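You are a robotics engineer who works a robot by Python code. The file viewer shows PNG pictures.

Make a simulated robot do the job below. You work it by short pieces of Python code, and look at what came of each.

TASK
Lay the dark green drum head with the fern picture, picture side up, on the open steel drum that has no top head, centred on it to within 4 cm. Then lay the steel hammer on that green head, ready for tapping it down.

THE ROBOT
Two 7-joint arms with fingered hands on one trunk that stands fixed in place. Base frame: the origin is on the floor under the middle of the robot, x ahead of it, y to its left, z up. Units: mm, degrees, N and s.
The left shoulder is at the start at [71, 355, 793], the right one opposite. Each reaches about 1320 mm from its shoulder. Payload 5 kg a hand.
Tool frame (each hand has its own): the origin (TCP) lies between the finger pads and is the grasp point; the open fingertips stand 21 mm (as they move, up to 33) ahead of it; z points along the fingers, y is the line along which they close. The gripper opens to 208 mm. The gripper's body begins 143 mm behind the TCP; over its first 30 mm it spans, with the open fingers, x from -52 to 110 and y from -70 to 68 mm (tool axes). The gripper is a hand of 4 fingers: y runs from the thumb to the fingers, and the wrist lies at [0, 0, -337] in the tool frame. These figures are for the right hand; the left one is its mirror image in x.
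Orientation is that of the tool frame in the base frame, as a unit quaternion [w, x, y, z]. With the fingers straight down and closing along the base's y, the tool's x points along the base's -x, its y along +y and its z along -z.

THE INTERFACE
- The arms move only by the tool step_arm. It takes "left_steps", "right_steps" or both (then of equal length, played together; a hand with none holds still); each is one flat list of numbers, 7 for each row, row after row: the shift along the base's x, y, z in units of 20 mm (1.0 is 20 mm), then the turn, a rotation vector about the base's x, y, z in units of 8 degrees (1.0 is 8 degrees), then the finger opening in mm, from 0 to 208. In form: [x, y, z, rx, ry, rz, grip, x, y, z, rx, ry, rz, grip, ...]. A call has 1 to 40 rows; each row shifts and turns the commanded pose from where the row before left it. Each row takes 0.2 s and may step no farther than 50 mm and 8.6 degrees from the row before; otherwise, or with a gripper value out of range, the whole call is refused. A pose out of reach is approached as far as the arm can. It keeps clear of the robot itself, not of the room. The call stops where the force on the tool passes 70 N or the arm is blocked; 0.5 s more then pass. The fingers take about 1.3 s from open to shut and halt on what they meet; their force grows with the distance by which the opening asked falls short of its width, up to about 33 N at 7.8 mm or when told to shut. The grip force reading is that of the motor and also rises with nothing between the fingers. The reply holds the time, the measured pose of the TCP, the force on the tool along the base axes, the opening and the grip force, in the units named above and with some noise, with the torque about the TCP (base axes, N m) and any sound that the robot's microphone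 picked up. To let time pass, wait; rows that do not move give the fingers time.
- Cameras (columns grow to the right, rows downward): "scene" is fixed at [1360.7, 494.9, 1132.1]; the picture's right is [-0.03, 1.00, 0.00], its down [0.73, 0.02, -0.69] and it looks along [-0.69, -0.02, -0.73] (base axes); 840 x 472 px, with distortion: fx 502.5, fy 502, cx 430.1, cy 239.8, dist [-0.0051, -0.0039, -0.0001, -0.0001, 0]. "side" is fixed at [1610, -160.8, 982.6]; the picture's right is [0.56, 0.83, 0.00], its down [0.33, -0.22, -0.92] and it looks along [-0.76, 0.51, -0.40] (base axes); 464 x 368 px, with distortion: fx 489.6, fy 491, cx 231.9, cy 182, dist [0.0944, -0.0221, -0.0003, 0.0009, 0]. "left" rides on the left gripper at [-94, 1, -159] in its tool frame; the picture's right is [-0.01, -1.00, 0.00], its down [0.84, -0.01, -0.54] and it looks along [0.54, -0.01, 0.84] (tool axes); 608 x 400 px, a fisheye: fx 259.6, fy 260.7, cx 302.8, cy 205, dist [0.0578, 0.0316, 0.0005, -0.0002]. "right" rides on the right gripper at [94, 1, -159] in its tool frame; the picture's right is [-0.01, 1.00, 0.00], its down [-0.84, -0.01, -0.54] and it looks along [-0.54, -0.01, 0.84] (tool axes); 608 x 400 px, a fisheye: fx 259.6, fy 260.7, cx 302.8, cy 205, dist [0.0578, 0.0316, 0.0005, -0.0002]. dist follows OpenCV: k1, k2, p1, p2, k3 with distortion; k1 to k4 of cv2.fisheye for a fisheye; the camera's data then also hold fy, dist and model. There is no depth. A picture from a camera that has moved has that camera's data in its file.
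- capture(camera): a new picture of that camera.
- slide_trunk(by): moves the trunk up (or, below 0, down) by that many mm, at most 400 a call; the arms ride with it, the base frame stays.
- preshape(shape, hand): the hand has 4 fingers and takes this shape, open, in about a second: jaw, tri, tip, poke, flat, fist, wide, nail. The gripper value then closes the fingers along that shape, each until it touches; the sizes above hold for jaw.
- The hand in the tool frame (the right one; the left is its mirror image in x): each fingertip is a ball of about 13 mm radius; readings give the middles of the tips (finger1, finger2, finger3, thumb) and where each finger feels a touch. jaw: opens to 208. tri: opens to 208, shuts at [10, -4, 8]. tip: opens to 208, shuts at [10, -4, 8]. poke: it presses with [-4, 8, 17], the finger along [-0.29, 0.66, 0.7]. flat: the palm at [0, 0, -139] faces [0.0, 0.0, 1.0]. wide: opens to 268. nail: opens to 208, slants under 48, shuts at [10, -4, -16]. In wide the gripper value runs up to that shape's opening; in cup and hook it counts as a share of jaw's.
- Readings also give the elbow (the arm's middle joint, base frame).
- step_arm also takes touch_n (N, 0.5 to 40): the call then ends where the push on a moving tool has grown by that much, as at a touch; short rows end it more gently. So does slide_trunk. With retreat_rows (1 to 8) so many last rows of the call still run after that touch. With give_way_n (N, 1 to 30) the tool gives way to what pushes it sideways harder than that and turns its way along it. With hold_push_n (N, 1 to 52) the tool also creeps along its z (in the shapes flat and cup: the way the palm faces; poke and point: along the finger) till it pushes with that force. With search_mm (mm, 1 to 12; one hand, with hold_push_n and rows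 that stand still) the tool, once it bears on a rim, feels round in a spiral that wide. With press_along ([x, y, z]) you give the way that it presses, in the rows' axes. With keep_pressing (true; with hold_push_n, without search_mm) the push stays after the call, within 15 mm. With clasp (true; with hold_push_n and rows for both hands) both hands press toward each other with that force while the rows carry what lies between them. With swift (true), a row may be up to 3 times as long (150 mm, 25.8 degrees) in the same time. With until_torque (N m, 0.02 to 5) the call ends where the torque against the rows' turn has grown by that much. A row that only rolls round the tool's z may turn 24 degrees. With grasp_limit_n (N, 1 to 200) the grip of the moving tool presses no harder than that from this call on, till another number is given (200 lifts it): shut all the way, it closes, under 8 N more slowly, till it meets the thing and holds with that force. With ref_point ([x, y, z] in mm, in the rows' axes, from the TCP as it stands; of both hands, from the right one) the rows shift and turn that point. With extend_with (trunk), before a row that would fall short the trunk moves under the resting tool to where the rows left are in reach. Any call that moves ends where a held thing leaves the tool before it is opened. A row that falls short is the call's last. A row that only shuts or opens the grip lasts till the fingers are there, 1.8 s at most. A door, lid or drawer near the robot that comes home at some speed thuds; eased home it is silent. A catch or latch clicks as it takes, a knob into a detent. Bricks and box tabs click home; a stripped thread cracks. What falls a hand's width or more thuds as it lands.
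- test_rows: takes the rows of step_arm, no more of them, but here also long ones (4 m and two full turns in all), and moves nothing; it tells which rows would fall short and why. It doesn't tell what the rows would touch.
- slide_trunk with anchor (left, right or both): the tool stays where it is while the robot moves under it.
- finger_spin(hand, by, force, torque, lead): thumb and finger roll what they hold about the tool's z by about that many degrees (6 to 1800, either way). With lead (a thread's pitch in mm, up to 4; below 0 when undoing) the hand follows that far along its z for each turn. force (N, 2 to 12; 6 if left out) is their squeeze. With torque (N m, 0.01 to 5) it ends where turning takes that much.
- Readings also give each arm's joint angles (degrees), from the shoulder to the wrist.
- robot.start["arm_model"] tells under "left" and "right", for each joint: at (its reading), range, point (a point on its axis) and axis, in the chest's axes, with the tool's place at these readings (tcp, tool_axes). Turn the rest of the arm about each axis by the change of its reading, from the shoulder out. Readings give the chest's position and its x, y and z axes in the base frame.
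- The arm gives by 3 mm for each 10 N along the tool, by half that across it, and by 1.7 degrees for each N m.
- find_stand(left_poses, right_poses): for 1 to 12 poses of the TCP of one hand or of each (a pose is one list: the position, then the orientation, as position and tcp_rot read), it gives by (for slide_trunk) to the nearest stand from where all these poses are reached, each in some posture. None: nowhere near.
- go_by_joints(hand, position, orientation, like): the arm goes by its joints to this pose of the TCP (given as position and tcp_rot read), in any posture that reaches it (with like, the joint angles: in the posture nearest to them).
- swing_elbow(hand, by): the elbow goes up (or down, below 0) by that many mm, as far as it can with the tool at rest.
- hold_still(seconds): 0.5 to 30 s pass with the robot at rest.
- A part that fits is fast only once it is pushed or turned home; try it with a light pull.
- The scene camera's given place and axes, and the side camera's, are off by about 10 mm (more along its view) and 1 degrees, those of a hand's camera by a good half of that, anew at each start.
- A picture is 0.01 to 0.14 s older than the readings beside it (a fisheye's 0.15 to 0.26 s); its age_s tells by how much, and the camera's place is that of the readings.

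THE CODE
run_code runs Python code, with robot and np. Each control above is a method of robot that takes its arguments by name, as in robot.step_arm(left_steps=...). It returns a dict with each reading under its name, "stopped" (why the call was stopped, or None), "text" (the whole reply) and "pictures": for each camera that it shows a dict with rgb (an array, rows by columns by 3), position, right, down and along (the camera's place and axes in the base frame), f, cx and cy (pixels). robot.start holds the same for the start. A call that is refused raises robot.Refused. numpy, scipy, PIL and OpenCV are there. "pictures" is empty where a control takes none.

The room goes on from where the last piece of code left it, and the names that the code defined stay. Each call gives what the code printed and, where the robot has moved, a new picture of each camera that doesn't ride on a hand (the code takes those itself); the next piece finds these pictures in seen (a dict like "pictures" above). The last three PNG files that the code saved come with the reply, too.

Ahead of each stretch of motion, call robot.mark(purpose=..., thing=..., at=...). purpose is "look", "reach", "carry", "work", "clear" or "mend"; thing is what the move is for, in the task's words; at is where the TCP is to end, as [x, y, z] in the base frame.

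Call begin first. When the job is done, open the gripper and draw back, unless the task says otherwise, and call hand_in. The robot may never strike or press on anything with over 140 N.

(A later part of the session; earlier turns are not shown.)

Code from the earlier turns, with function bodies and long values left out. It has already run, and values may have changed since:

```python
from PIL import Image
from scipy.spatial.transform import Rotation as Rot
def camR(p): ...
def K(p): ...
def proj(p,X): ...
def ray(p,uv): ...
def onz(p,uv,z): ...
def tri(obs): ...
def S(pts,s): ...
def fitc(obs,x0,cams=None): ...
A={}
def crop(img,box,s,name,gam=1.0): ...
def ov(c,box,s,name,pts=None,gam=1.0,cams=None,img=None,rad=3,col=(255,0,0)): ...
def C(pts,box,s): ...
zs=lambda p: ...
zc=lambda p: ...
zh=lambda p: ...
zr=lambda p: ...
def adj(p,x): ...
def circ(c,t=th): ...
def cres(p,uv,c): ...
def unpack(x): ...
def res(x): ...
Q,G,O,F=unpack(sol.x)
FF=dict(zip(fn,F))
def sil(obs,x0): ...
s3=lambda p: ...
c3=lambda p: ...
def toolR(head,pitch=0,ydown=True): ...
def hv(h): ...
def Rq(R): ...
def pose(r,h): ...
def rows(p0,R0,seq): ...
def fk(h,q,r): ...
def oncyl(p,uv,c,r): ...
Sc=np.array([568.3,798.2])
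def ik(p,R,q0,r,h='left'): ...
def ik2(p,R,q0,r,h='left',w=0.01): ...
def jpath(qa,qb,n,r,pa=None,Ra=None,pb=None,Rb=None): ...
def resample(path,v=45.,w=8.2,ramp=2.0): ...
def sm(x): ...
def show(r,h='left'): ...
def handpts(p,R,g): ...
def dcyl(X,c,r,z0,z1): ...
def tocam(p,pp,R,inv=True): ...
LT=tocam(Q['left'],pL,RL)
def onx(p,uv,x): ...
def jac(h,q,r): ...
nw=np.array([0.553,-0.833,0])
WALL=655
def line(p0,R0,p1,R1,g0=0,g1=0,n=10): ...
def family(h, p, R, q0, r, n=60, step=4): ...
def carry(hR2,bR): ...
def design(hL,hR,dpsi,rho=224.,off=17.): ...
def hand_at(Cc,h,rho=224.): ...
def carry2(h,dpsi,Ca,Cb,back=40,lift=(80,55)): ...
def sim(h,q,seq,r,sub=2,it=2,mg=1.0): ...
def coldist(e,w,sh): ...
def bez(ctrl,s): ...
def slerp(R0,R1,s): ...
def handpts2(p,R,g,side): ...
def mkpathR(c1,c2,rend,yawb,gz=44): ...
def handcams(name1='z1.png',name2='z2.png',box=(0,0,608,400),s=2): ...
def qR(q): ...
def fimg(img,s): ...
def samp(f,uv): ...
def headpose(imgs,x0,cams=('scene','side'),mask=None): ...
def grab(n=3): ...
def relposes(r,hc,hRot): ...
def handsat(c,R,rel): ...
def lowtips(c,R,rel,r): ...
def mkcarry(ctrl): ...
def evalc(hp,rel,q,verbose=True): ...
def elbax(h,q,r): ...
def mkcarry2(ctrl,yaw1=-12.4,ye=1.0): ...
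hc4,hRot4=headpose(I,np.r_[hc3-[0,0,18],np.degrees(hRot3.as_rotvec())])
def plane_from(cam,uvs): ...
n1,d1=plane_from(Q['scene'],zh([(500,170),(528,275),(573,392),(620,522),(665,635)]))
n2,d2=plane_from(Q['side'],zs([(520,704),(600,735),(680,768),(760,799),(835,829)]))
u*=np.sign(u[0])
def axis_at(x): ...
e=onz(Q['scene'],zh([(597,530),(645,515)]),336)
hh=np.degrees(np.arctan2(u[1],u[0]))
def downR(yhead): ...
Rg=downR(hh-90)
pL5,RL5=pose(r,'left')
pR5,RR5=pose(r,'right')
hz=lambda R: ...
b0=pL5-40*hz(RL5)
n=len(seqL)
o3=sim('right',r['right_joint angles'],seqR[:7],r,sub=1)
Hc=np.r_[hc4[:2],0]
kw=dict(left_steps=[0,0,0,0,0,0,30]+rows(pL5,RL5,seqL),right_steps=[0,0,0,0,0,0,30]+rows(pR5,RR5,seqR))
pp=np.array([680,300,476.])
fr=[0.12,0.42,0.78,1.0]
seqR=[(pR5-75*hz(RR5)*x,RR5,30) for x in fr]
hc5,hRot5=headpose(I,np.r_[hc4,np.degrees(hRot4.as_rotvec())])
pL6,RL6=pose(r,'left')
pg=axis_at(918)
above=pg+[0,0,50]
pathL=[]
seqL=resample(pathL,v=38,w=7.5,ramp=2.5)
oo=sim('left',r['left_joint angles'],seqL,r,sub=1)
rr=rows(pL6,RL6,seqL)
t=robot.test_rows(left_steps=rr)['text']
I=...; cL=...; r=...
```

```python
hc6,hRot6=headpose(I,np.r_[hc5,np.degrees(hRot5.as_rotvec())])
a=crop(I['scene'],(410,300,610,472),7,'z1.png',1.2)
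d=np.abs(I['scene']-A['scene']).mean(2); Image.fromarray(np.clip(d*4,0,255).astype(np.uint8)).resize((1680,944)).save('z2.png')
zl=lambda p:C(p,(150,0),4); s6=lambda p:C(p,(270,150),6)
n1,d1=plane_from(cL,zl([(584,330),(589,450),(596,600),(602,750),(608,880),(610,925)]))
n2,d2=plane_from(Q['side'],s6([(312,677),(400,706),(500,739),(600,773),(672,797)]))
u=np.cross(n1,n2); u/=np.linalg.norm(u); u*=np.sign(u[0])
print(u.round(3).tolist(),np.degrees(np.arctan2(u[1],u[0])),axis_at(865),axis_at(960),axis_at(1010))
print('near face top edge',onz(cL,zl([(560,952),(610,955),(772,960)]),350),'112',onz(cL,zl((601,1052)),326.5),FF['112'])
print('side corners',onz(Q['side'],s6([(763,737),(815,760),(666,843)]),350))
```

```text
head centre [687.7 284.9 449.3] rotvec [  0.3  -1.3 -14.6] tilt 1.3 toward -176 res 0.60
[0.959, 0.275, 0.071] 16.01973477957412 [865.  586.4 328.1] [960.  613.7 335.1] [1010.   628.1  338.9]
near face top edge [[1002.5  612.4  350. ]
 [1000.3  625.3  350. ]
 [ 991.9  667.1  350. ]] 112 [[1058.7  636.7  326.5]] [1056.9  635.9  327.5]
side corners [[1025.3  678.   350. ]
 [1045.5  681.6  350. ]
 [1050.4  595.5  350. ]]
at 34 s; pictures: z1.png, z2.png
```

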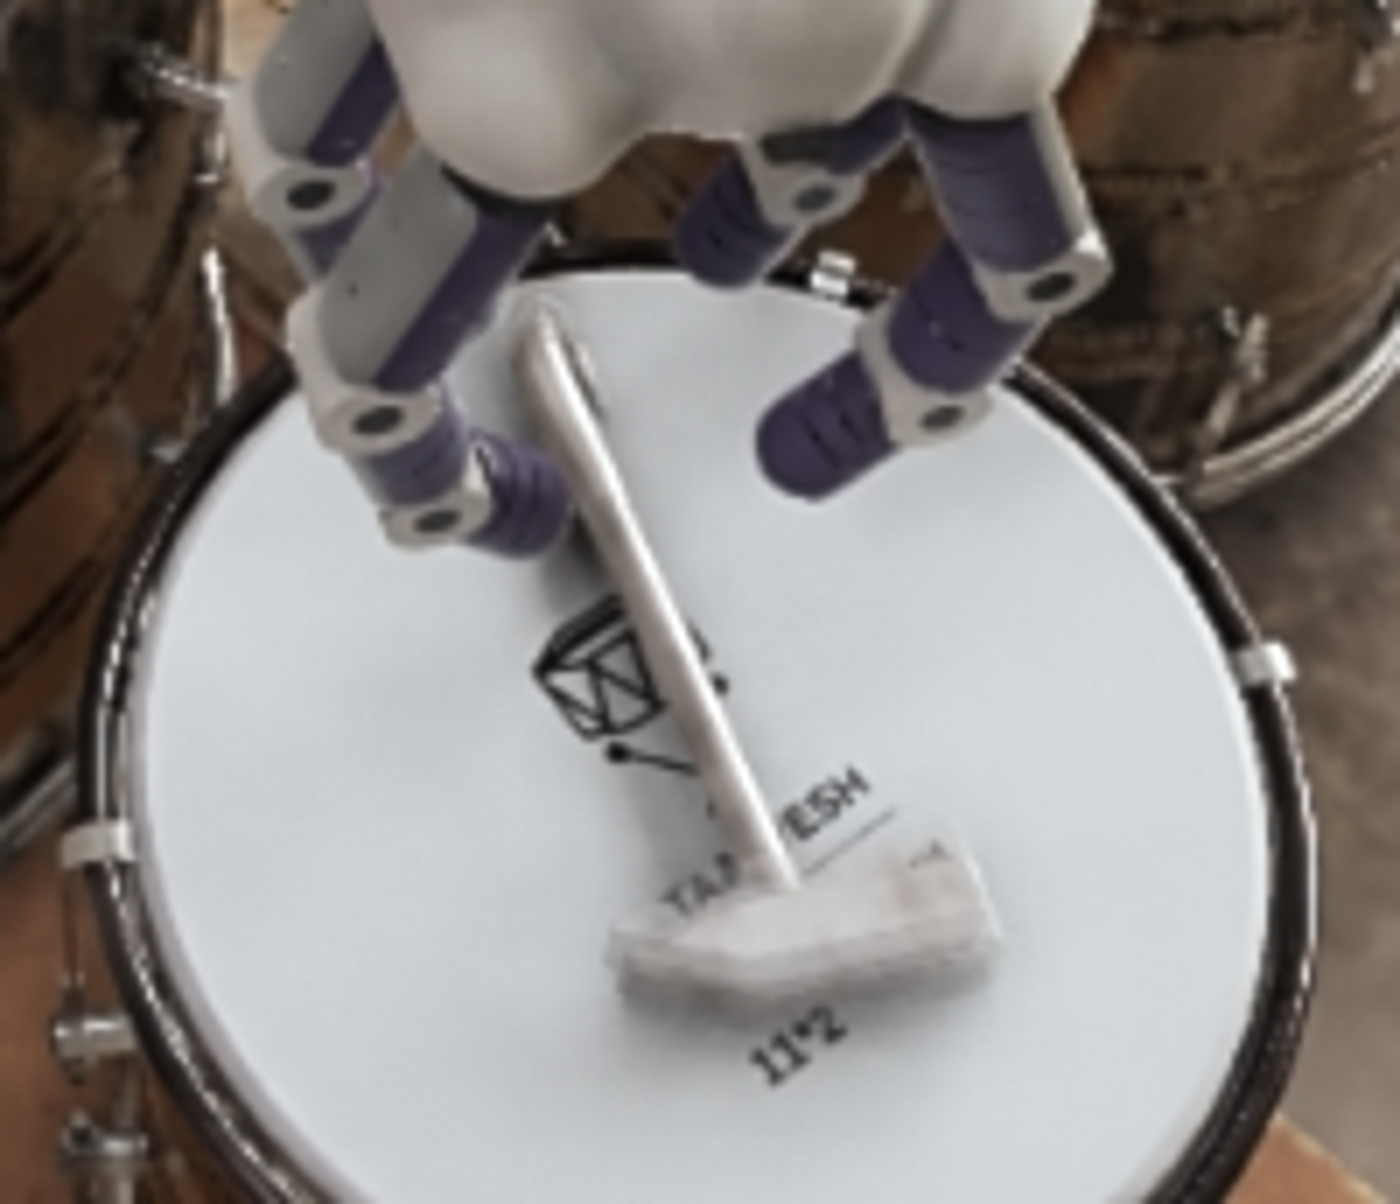

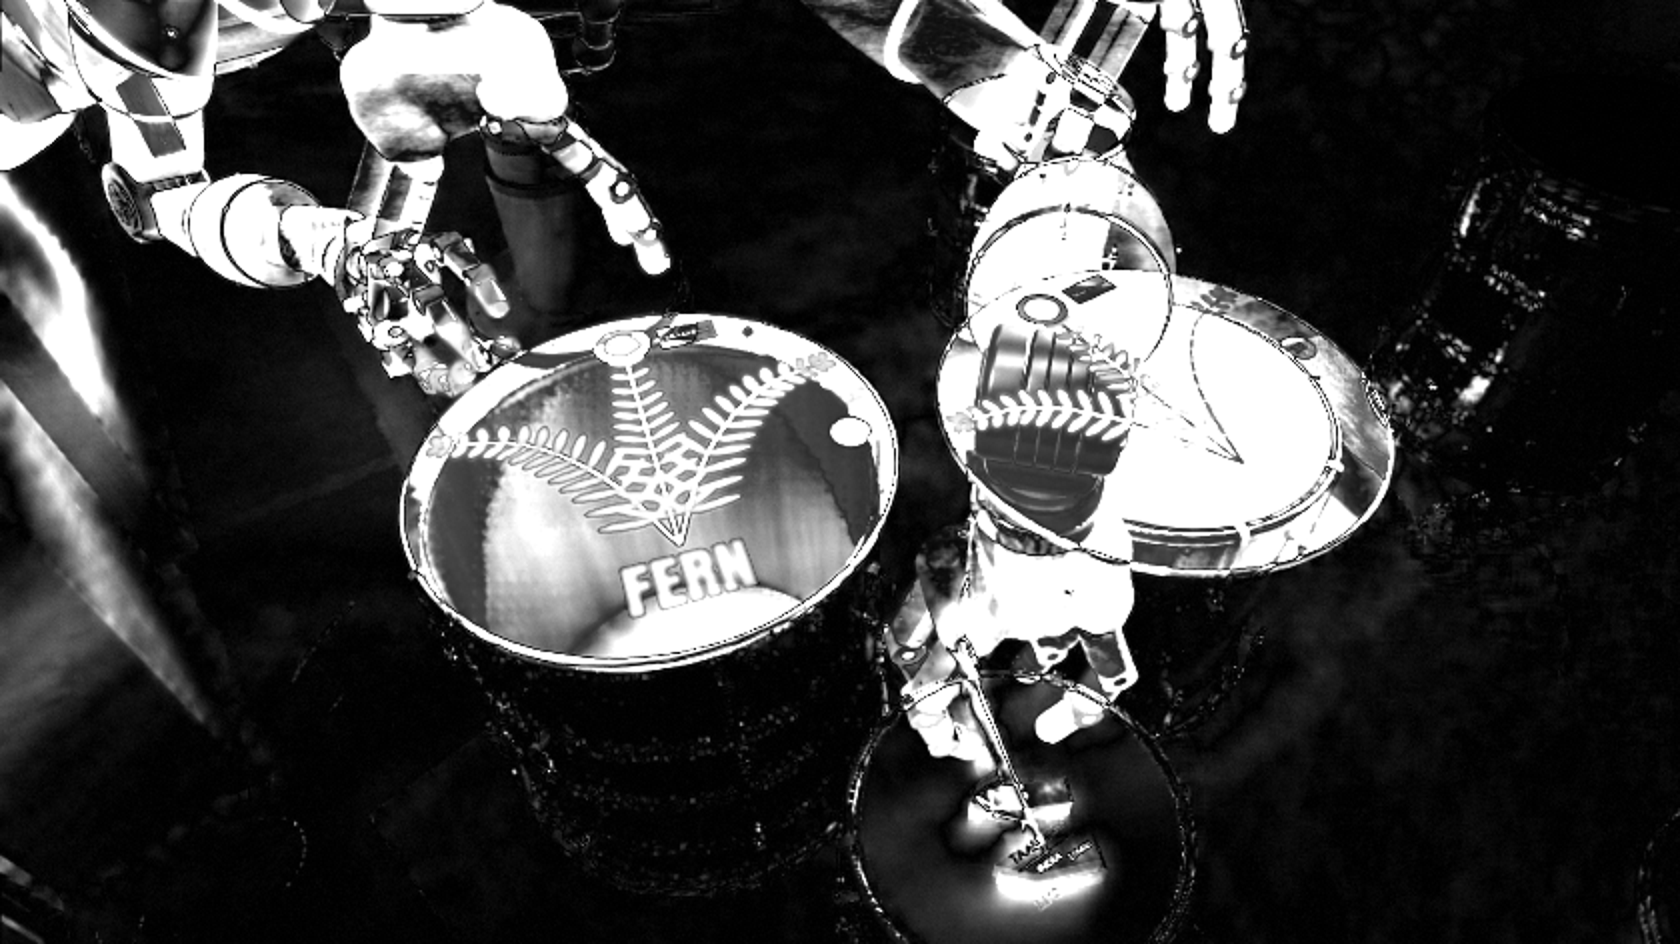

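```python
import time
fr=[]
for i in range(3):
    c=robot.capture(camera='scene'); l=robot.capture(camera='left'); print(c.get('time_s'),c['pictures']['scene']['age_s'],l['pictures']['left']['age_s']); fr.append((c['pictures']['scene']['rgb'],l['pictures']['left']['rgb'])); time.sleep(0.3)
print([np.abs(fr[i][0][400:460,490:570].astype(float)-fr[0][0][400:460,490:570]).mean().round(2) for i in (1,2)])
I=grab(); H=handcams(name2='unused.png')
crop(I['scene'],(410,300,610,472),7,'z1.png',1.2); crop(H['left']['rgb'],(150,0,450,300),4,'z2.png',1.1); crop(I['side'],(270,150,450,320),6,'z3.png',1.1)
```

```text
None 0.034 0.191
None 0.034 0.191
None 0.034 0.191
[np.float64(0.86), np.float64(0.83)]
at 34 s; pictures: z1.png, z2.png, z3.png
```

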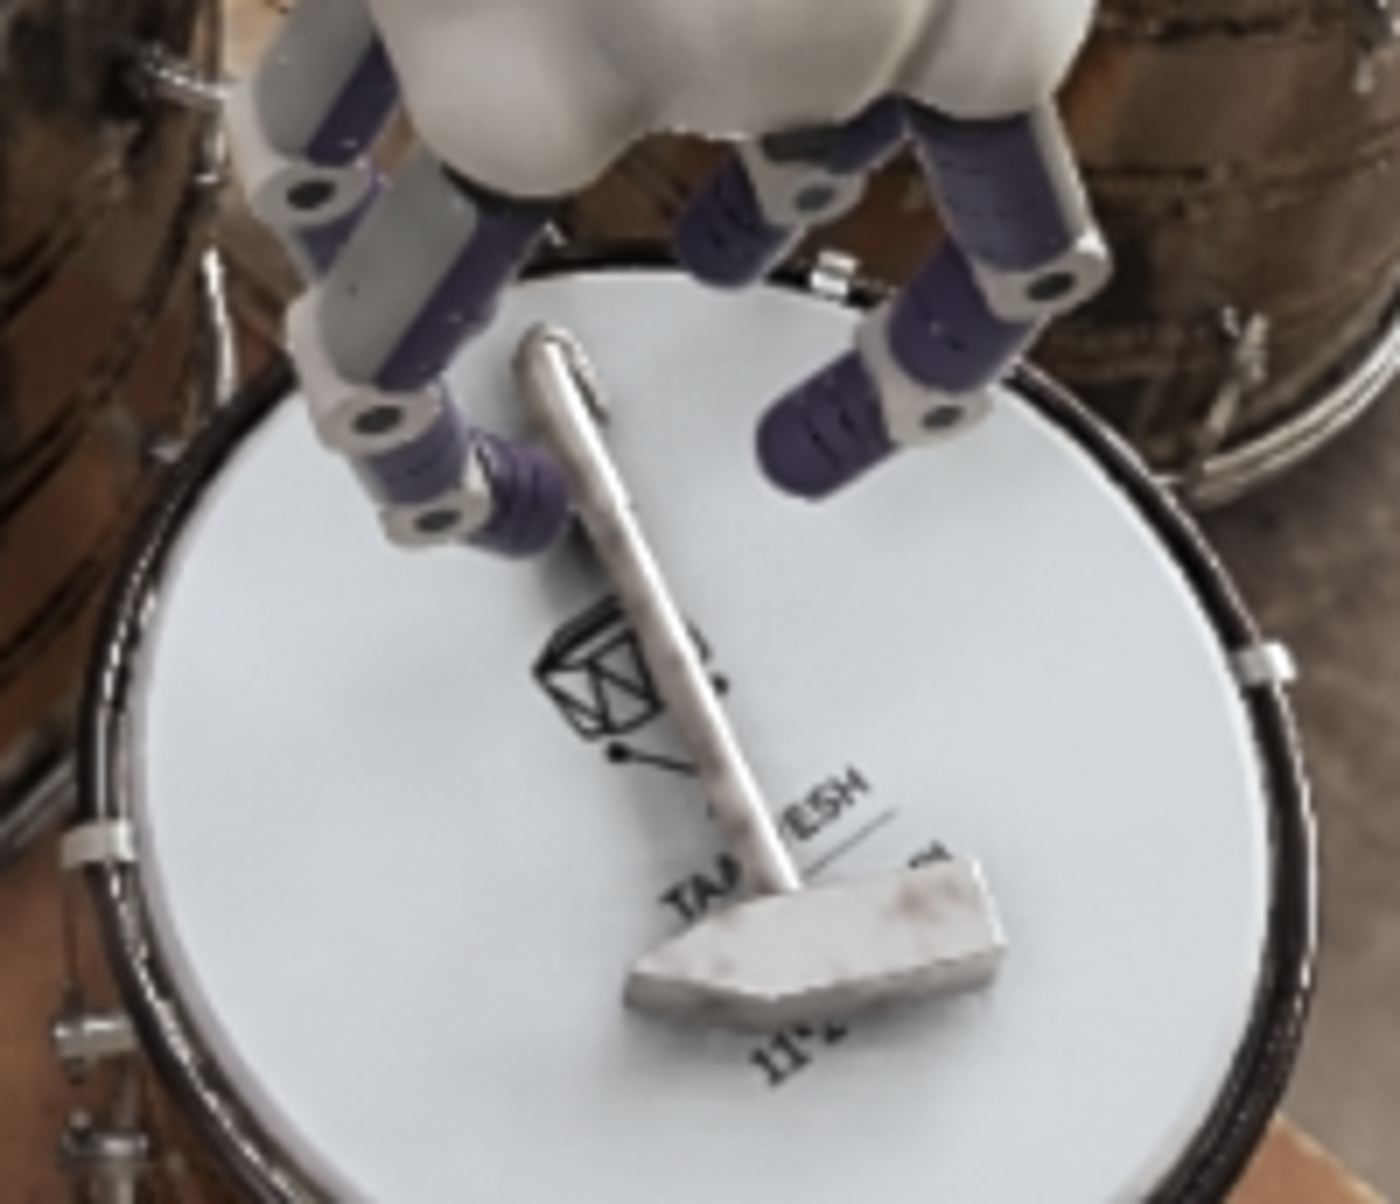

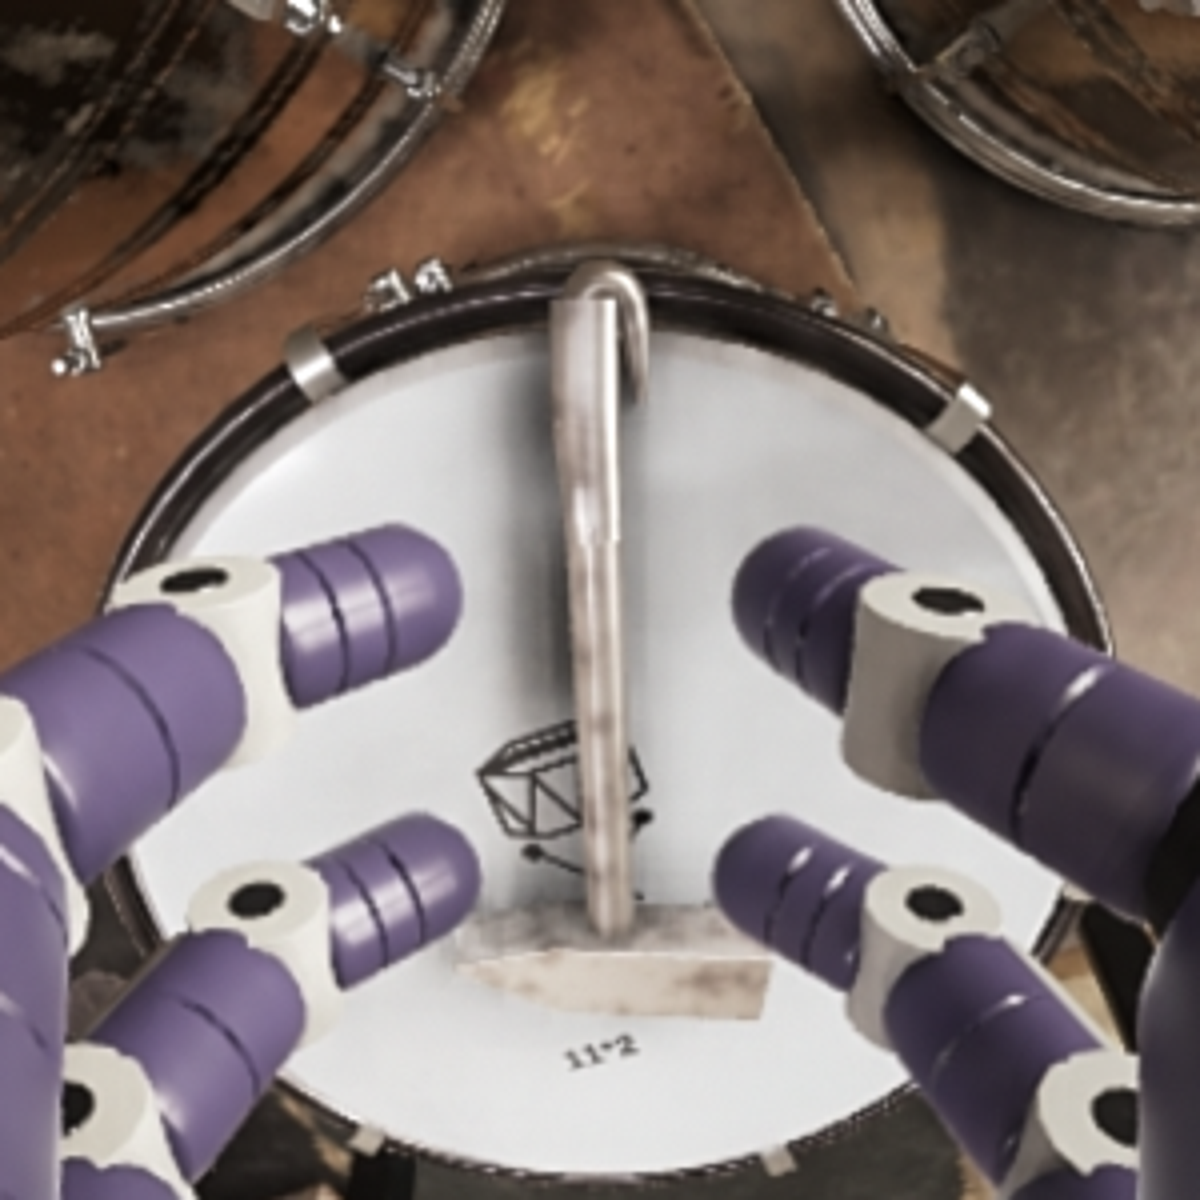

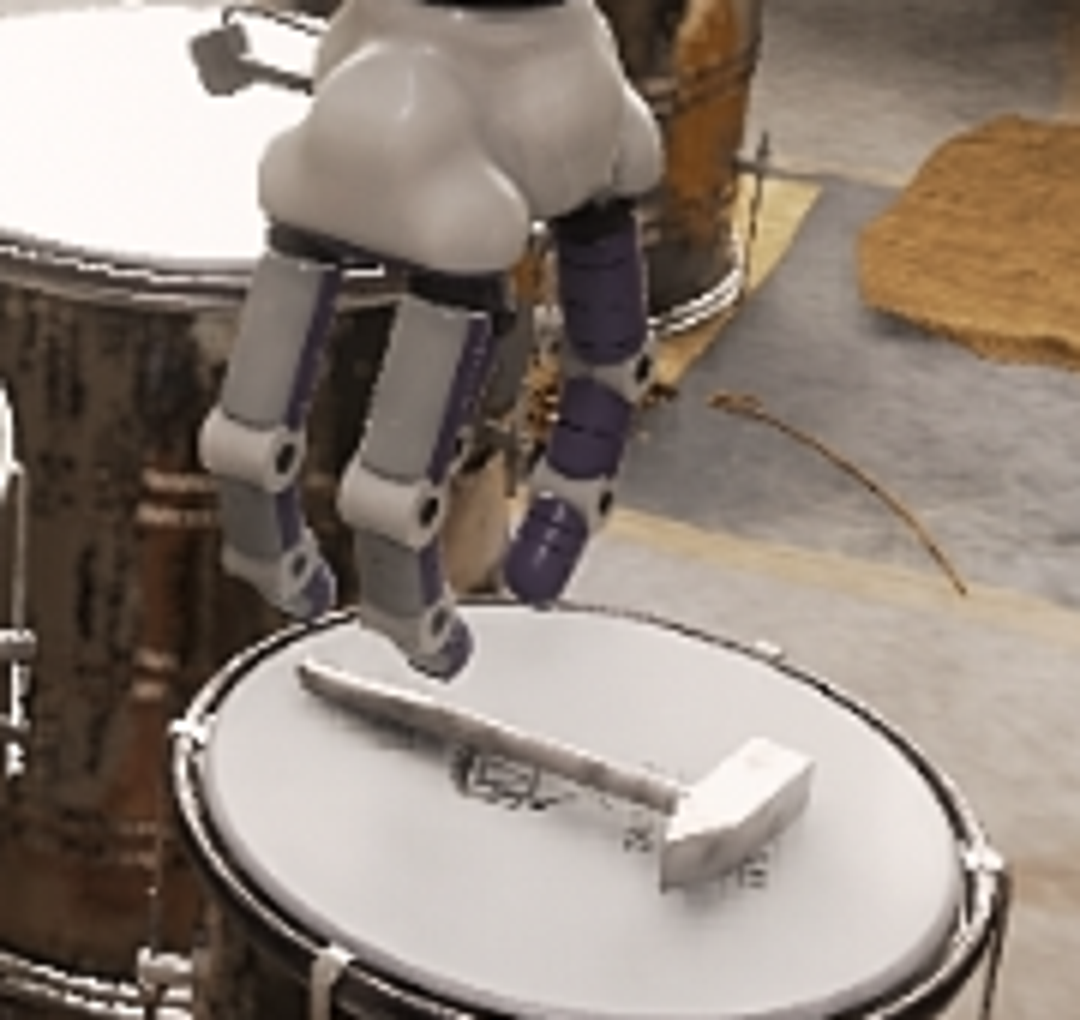

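```python
I0=I
r=robot.hold_still(seconds=0.5); print(r['time_s'],r['left_position'],r['left_contact_force'])
I=grab(); H=handcams(name2='unused.png'); print('change',np.abs(I['scene']-I0['scene'])[400:460,490:570].mean())
cL=tocam(LT,*pose(r,'left'),False)
crop(I['scene'],(410,300,610,472),7,'z1.png',1.2); crop(H['left']['rgb'],(150,0,450,300),4,'z2.png',1.1); crop(I['side'],(270,150,450,320),6,'z3.png',1.1)
```

```text
34.2 [920.1, 602.7, 398.6] [0.0, -0.3, 0.6]
change 19.277453703703706
at 34 s; pictures: scene, side, z1.png, z2.png, z3.png
```

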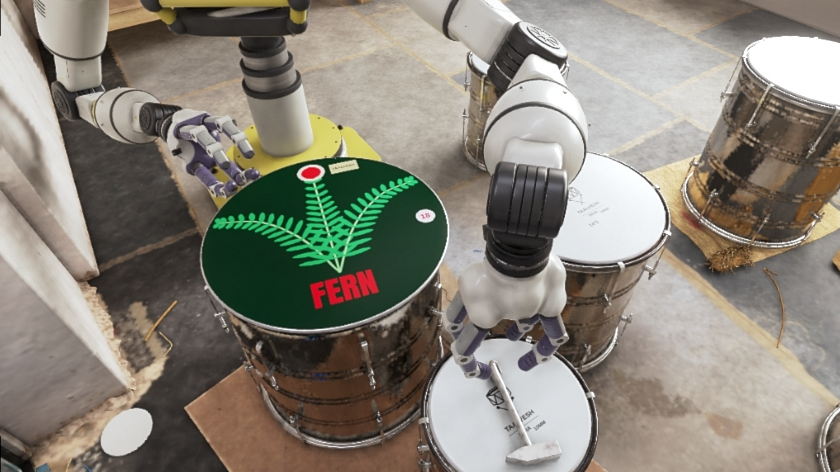

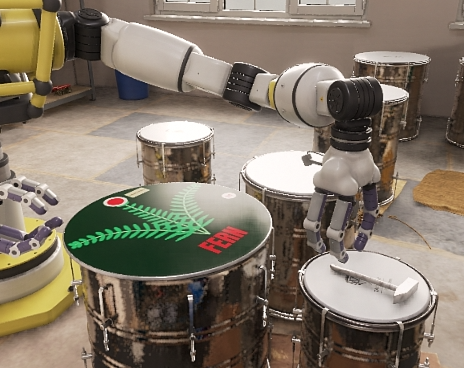

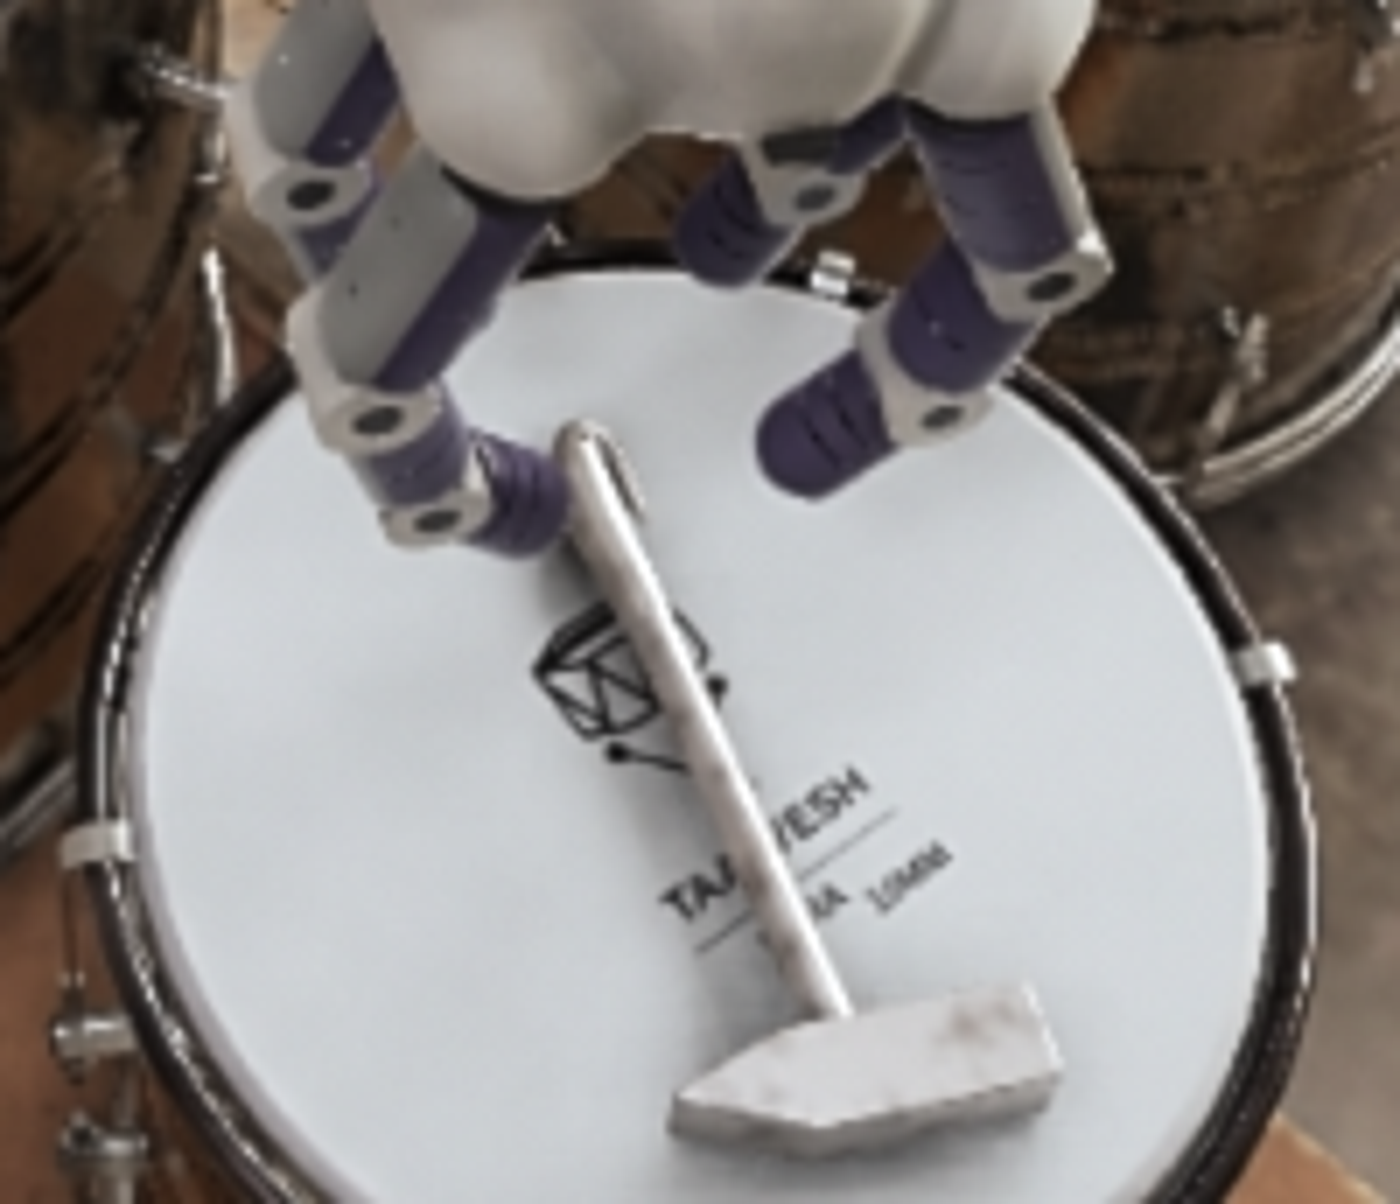

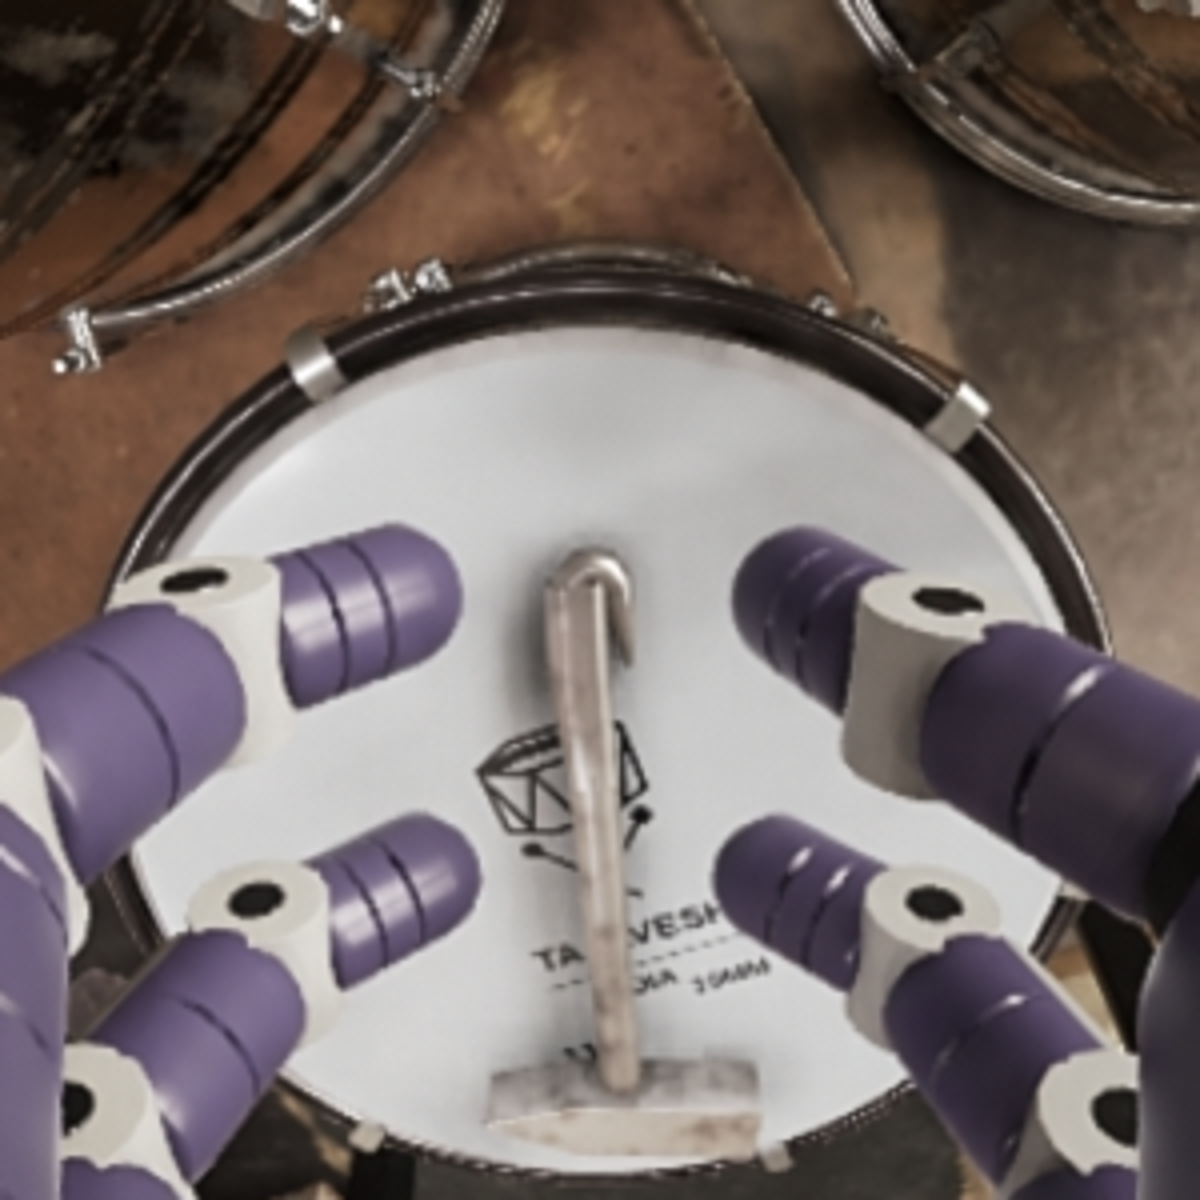

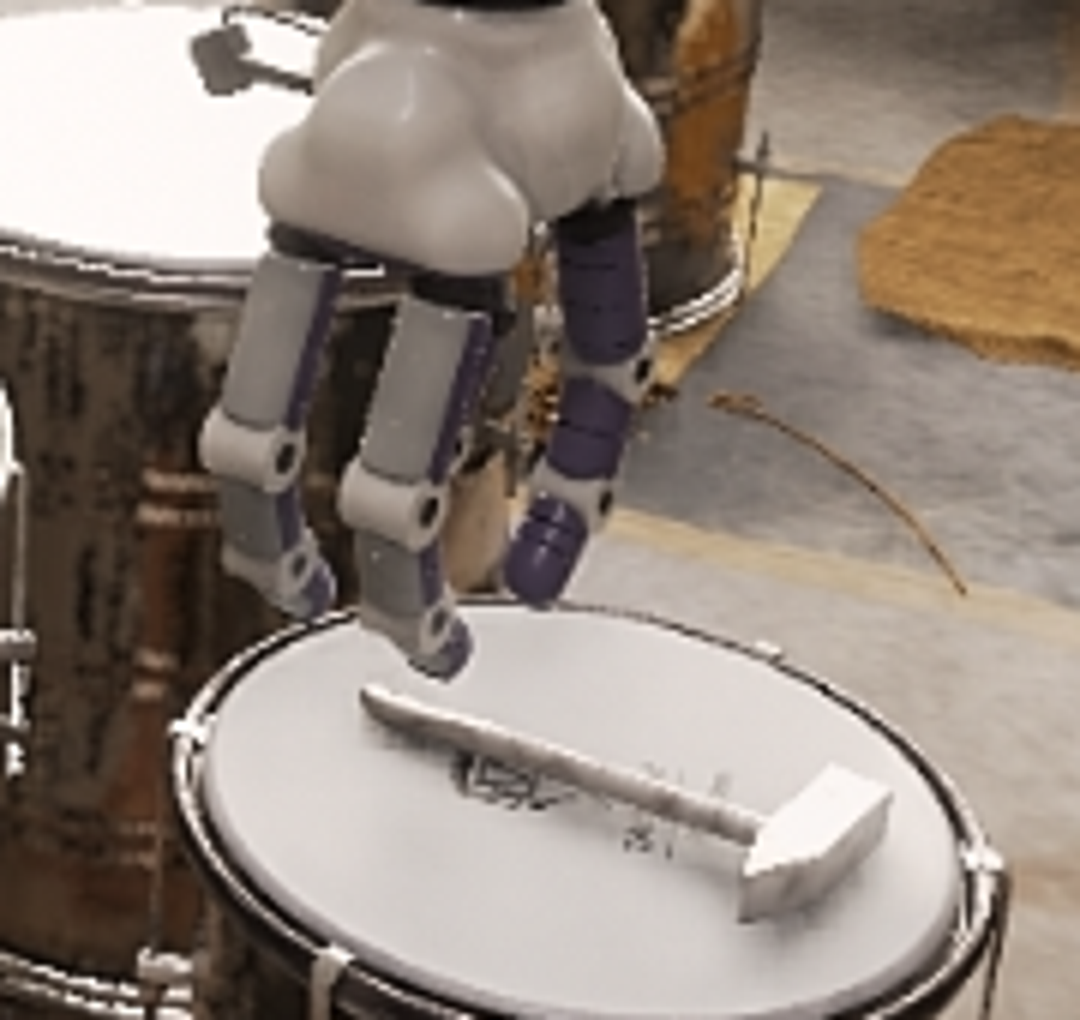

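```python
print('left cam: near-top edge at face end',onz(cL,zl([(762,1112)]),350),' scene:',onz(Q['scene'],zh([(1033,983)]),350),' side:',onz(Q['side'],s6([(835,763)]),350))
Ls=[plane_from(cL,zl([(577,610),(585,720),(597,830),(608,950),(619,1070)])),plane_from(Q['side'],s6([(375,702),(470,737),(570,770),(660,799),(748,828)])),plane_from(Q['scene'],zh([(580,450),(640,595),(700,735),(765,880),(825,1010)]))]
def axis_at(x):
    M=np.array([n for n,d in Ls]); b=np.array([d for n,d in Ls]); yz=np.linalg.lstsq(M[:,1:],b-M[:,0]*x,rcond=None)[0]; return np.r_[x,yz]
u=axis_at(1050)-axis_at(950); u/=np.linalg.norm(u); hh=np.degrees(np.arctan2(u[1],u[0])); print(hh,np.degrees(np.arcsin(u[2])),[axis_at(x) for x in (920,960,1000,1050)])
print('near face',onz(cL,zl([(620,1105)]),350),'end',onz(cL,zl([(590,550)]),332))
pL7,RL7=pose(r,'left'); ql=np.array(r['left_joint angles'])
for x in (980,990,1000,1008):
    for tilt in (0,2.5):
        pg=axis_at(x); pg[2]=348; Rg=Rot.from_rotvec(np.radians(tilt)*hv(hh-90))*downR(hh-90)
        sq_=line(pL7,RL7,pg+[0,0,25],Rg,46,46,3)+[(pg,Rg,46),(pg+[-5,0,60],Rg,0)]
        oo=sim('left',ql,sq_,r); print(x,tilt,Rg.as_matrix()[:,2].round(2).tolist(),oo[-2][0].round(),oo[-2][1].round(),round(oo[-2][3],1),robot.test_rows(left_steps=rows(pL7,RL7,sq_))['text'].split('\n')[0][:150])
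```

```text
left cam: near-top edge at face end [[1049.4  684.4  350. ]]  scene: [[1051.3  685.5  350. ]]  side: [[1050.7  686.1  350. ]]
17.639880364080867 2.6655188457207384 [array([920. , 598.2, 332.4]), array([960. , 610.9, 334.4]), array([1000. ,  623.7,  336.3]), array([1050. ,  639.6,  338.8])]
near face [[1056.   642.1  350. ]] end [[902.5 596.4 332. ]]
980 0 [0.0, 0.0, -1.0] [  85.   31.  -56.   37. -119.   93.  109.] [509. 592. 681.] 0.0 every row is in reach
980 2.5 [0.04, 0.01, -1.0] [  83.   34.  -55.   43. -119.   92.  111.] [494. 612. 670.] 0.0 every row is in reach
990 0 [0.0, 0.0, -1.0] [  86.   29.  -56.   32. -119.   91.  106.] [521. 574. 691.] 0.0 every row is in reach
990 2.5 [0.04, 0.01, -1.0] [  84.   32.  -56.   39. -119.   91.  109.] [505. 598. 678.] 0.0 every row is in reach
1000 0 [0.0, 0.0, -1.0] [  88.   26.  -57.   24. -120.   90.  103.] [534. 550. 706.] 0.0 every row is in reach
1000 2.5 [0.04, 0.01, -1.0] [  86.   30.  -56.   34. -120.   90.  107.] [516. 581. 687.] 0.0 every row is in reach
1008 0 [0.0, 0.0, -1.0] [  92.   21.  -57.   13. -120.   87.   97.] [552. 511. 728.] 0.0 every row is in reach
1008 2.5 [0.04, 0.01, -1.0] [  87.   28.  -56.   29. -120.   88.  105.] [526. 565. 696.] 0.0 every row is in reach
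at 34 s; pictures: scene, side
```

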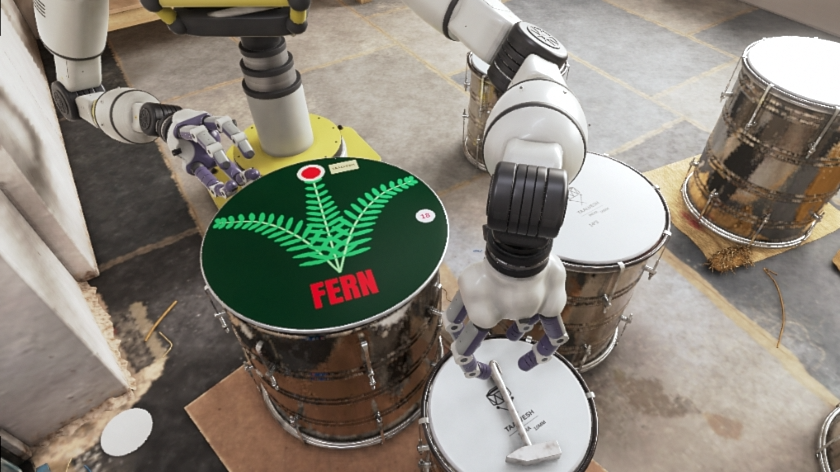

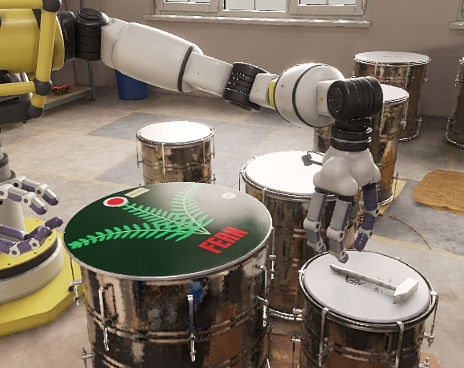

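```python
pg=axis_at(1002); pg[2]=347.5; Rg=Rot.from_rotvec(np.radians(1.5)*hv(hh-90))*downR(hh-90)
end=pg+[0,0,8]
path_=[(bez([pL7,pL7+[45,12,0],end+[0,0,30],end],s),slerp(RL7,Rg,sm(s/.7)),43) for s in np.linspace(0,1,41)]
seqL=resample(path_,v=24,w=4,ramp=2)
robot.mark(purpose='reach',thing='steel hammer',at=[float(v) for v in pg])
r=robot.step_arm(left_steps=rows(pL7,RL7,seqL)); print(r['stopped']); show(r); print(end)
I=grab(); H=handcams(name2='unused.png'); cL=tocam(LT,*pose(r,'left'),False)
pts=np.array([axis_at(x) for x in range(910,1060,15)])
ov('left',(150,0,450,300),4,'z2.png',pts,cams={'left':cL},img=H['left']['rgb'],gam=1.1)
ov('side',(290,170,460,330),6,'z3.png',pts,cams=Q,img=I['side'])
crop(I['scene'],(410,300,610,472),6,'z1.png',1.2)
```

```text
None
stopped None t 36.1
[999.8 624.8 354.9] z [0.023, 0.01, -1.0] y [0.304, -0.953, -0.002]
  left_contact_force [0.2, -0.3, -0.4]
  left_ft_torque [-0.01, -0.04, -0.01]
  left_width 41.2
  left_gripper_force 0.1
  left_shape jaw
  left_fingertips [[-29.5, 34.6, 9.3], [29.5, 35.5, 8.1], [28.9, -35.6, 8.9], [-30.0, -34.6, 9.0]]
  left_joint angles [86.9, 28.7, -56.9, 31.1, -119.3, 90.2, 105.8]
  left_elbow [521.6, 571.4, 696.4]
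  chest [50.9, -0.5, 798.4]
[1002.   624.3  355.5]
at 36 s; pictures: scene, side, z2.png, z3.png, z1.png
```

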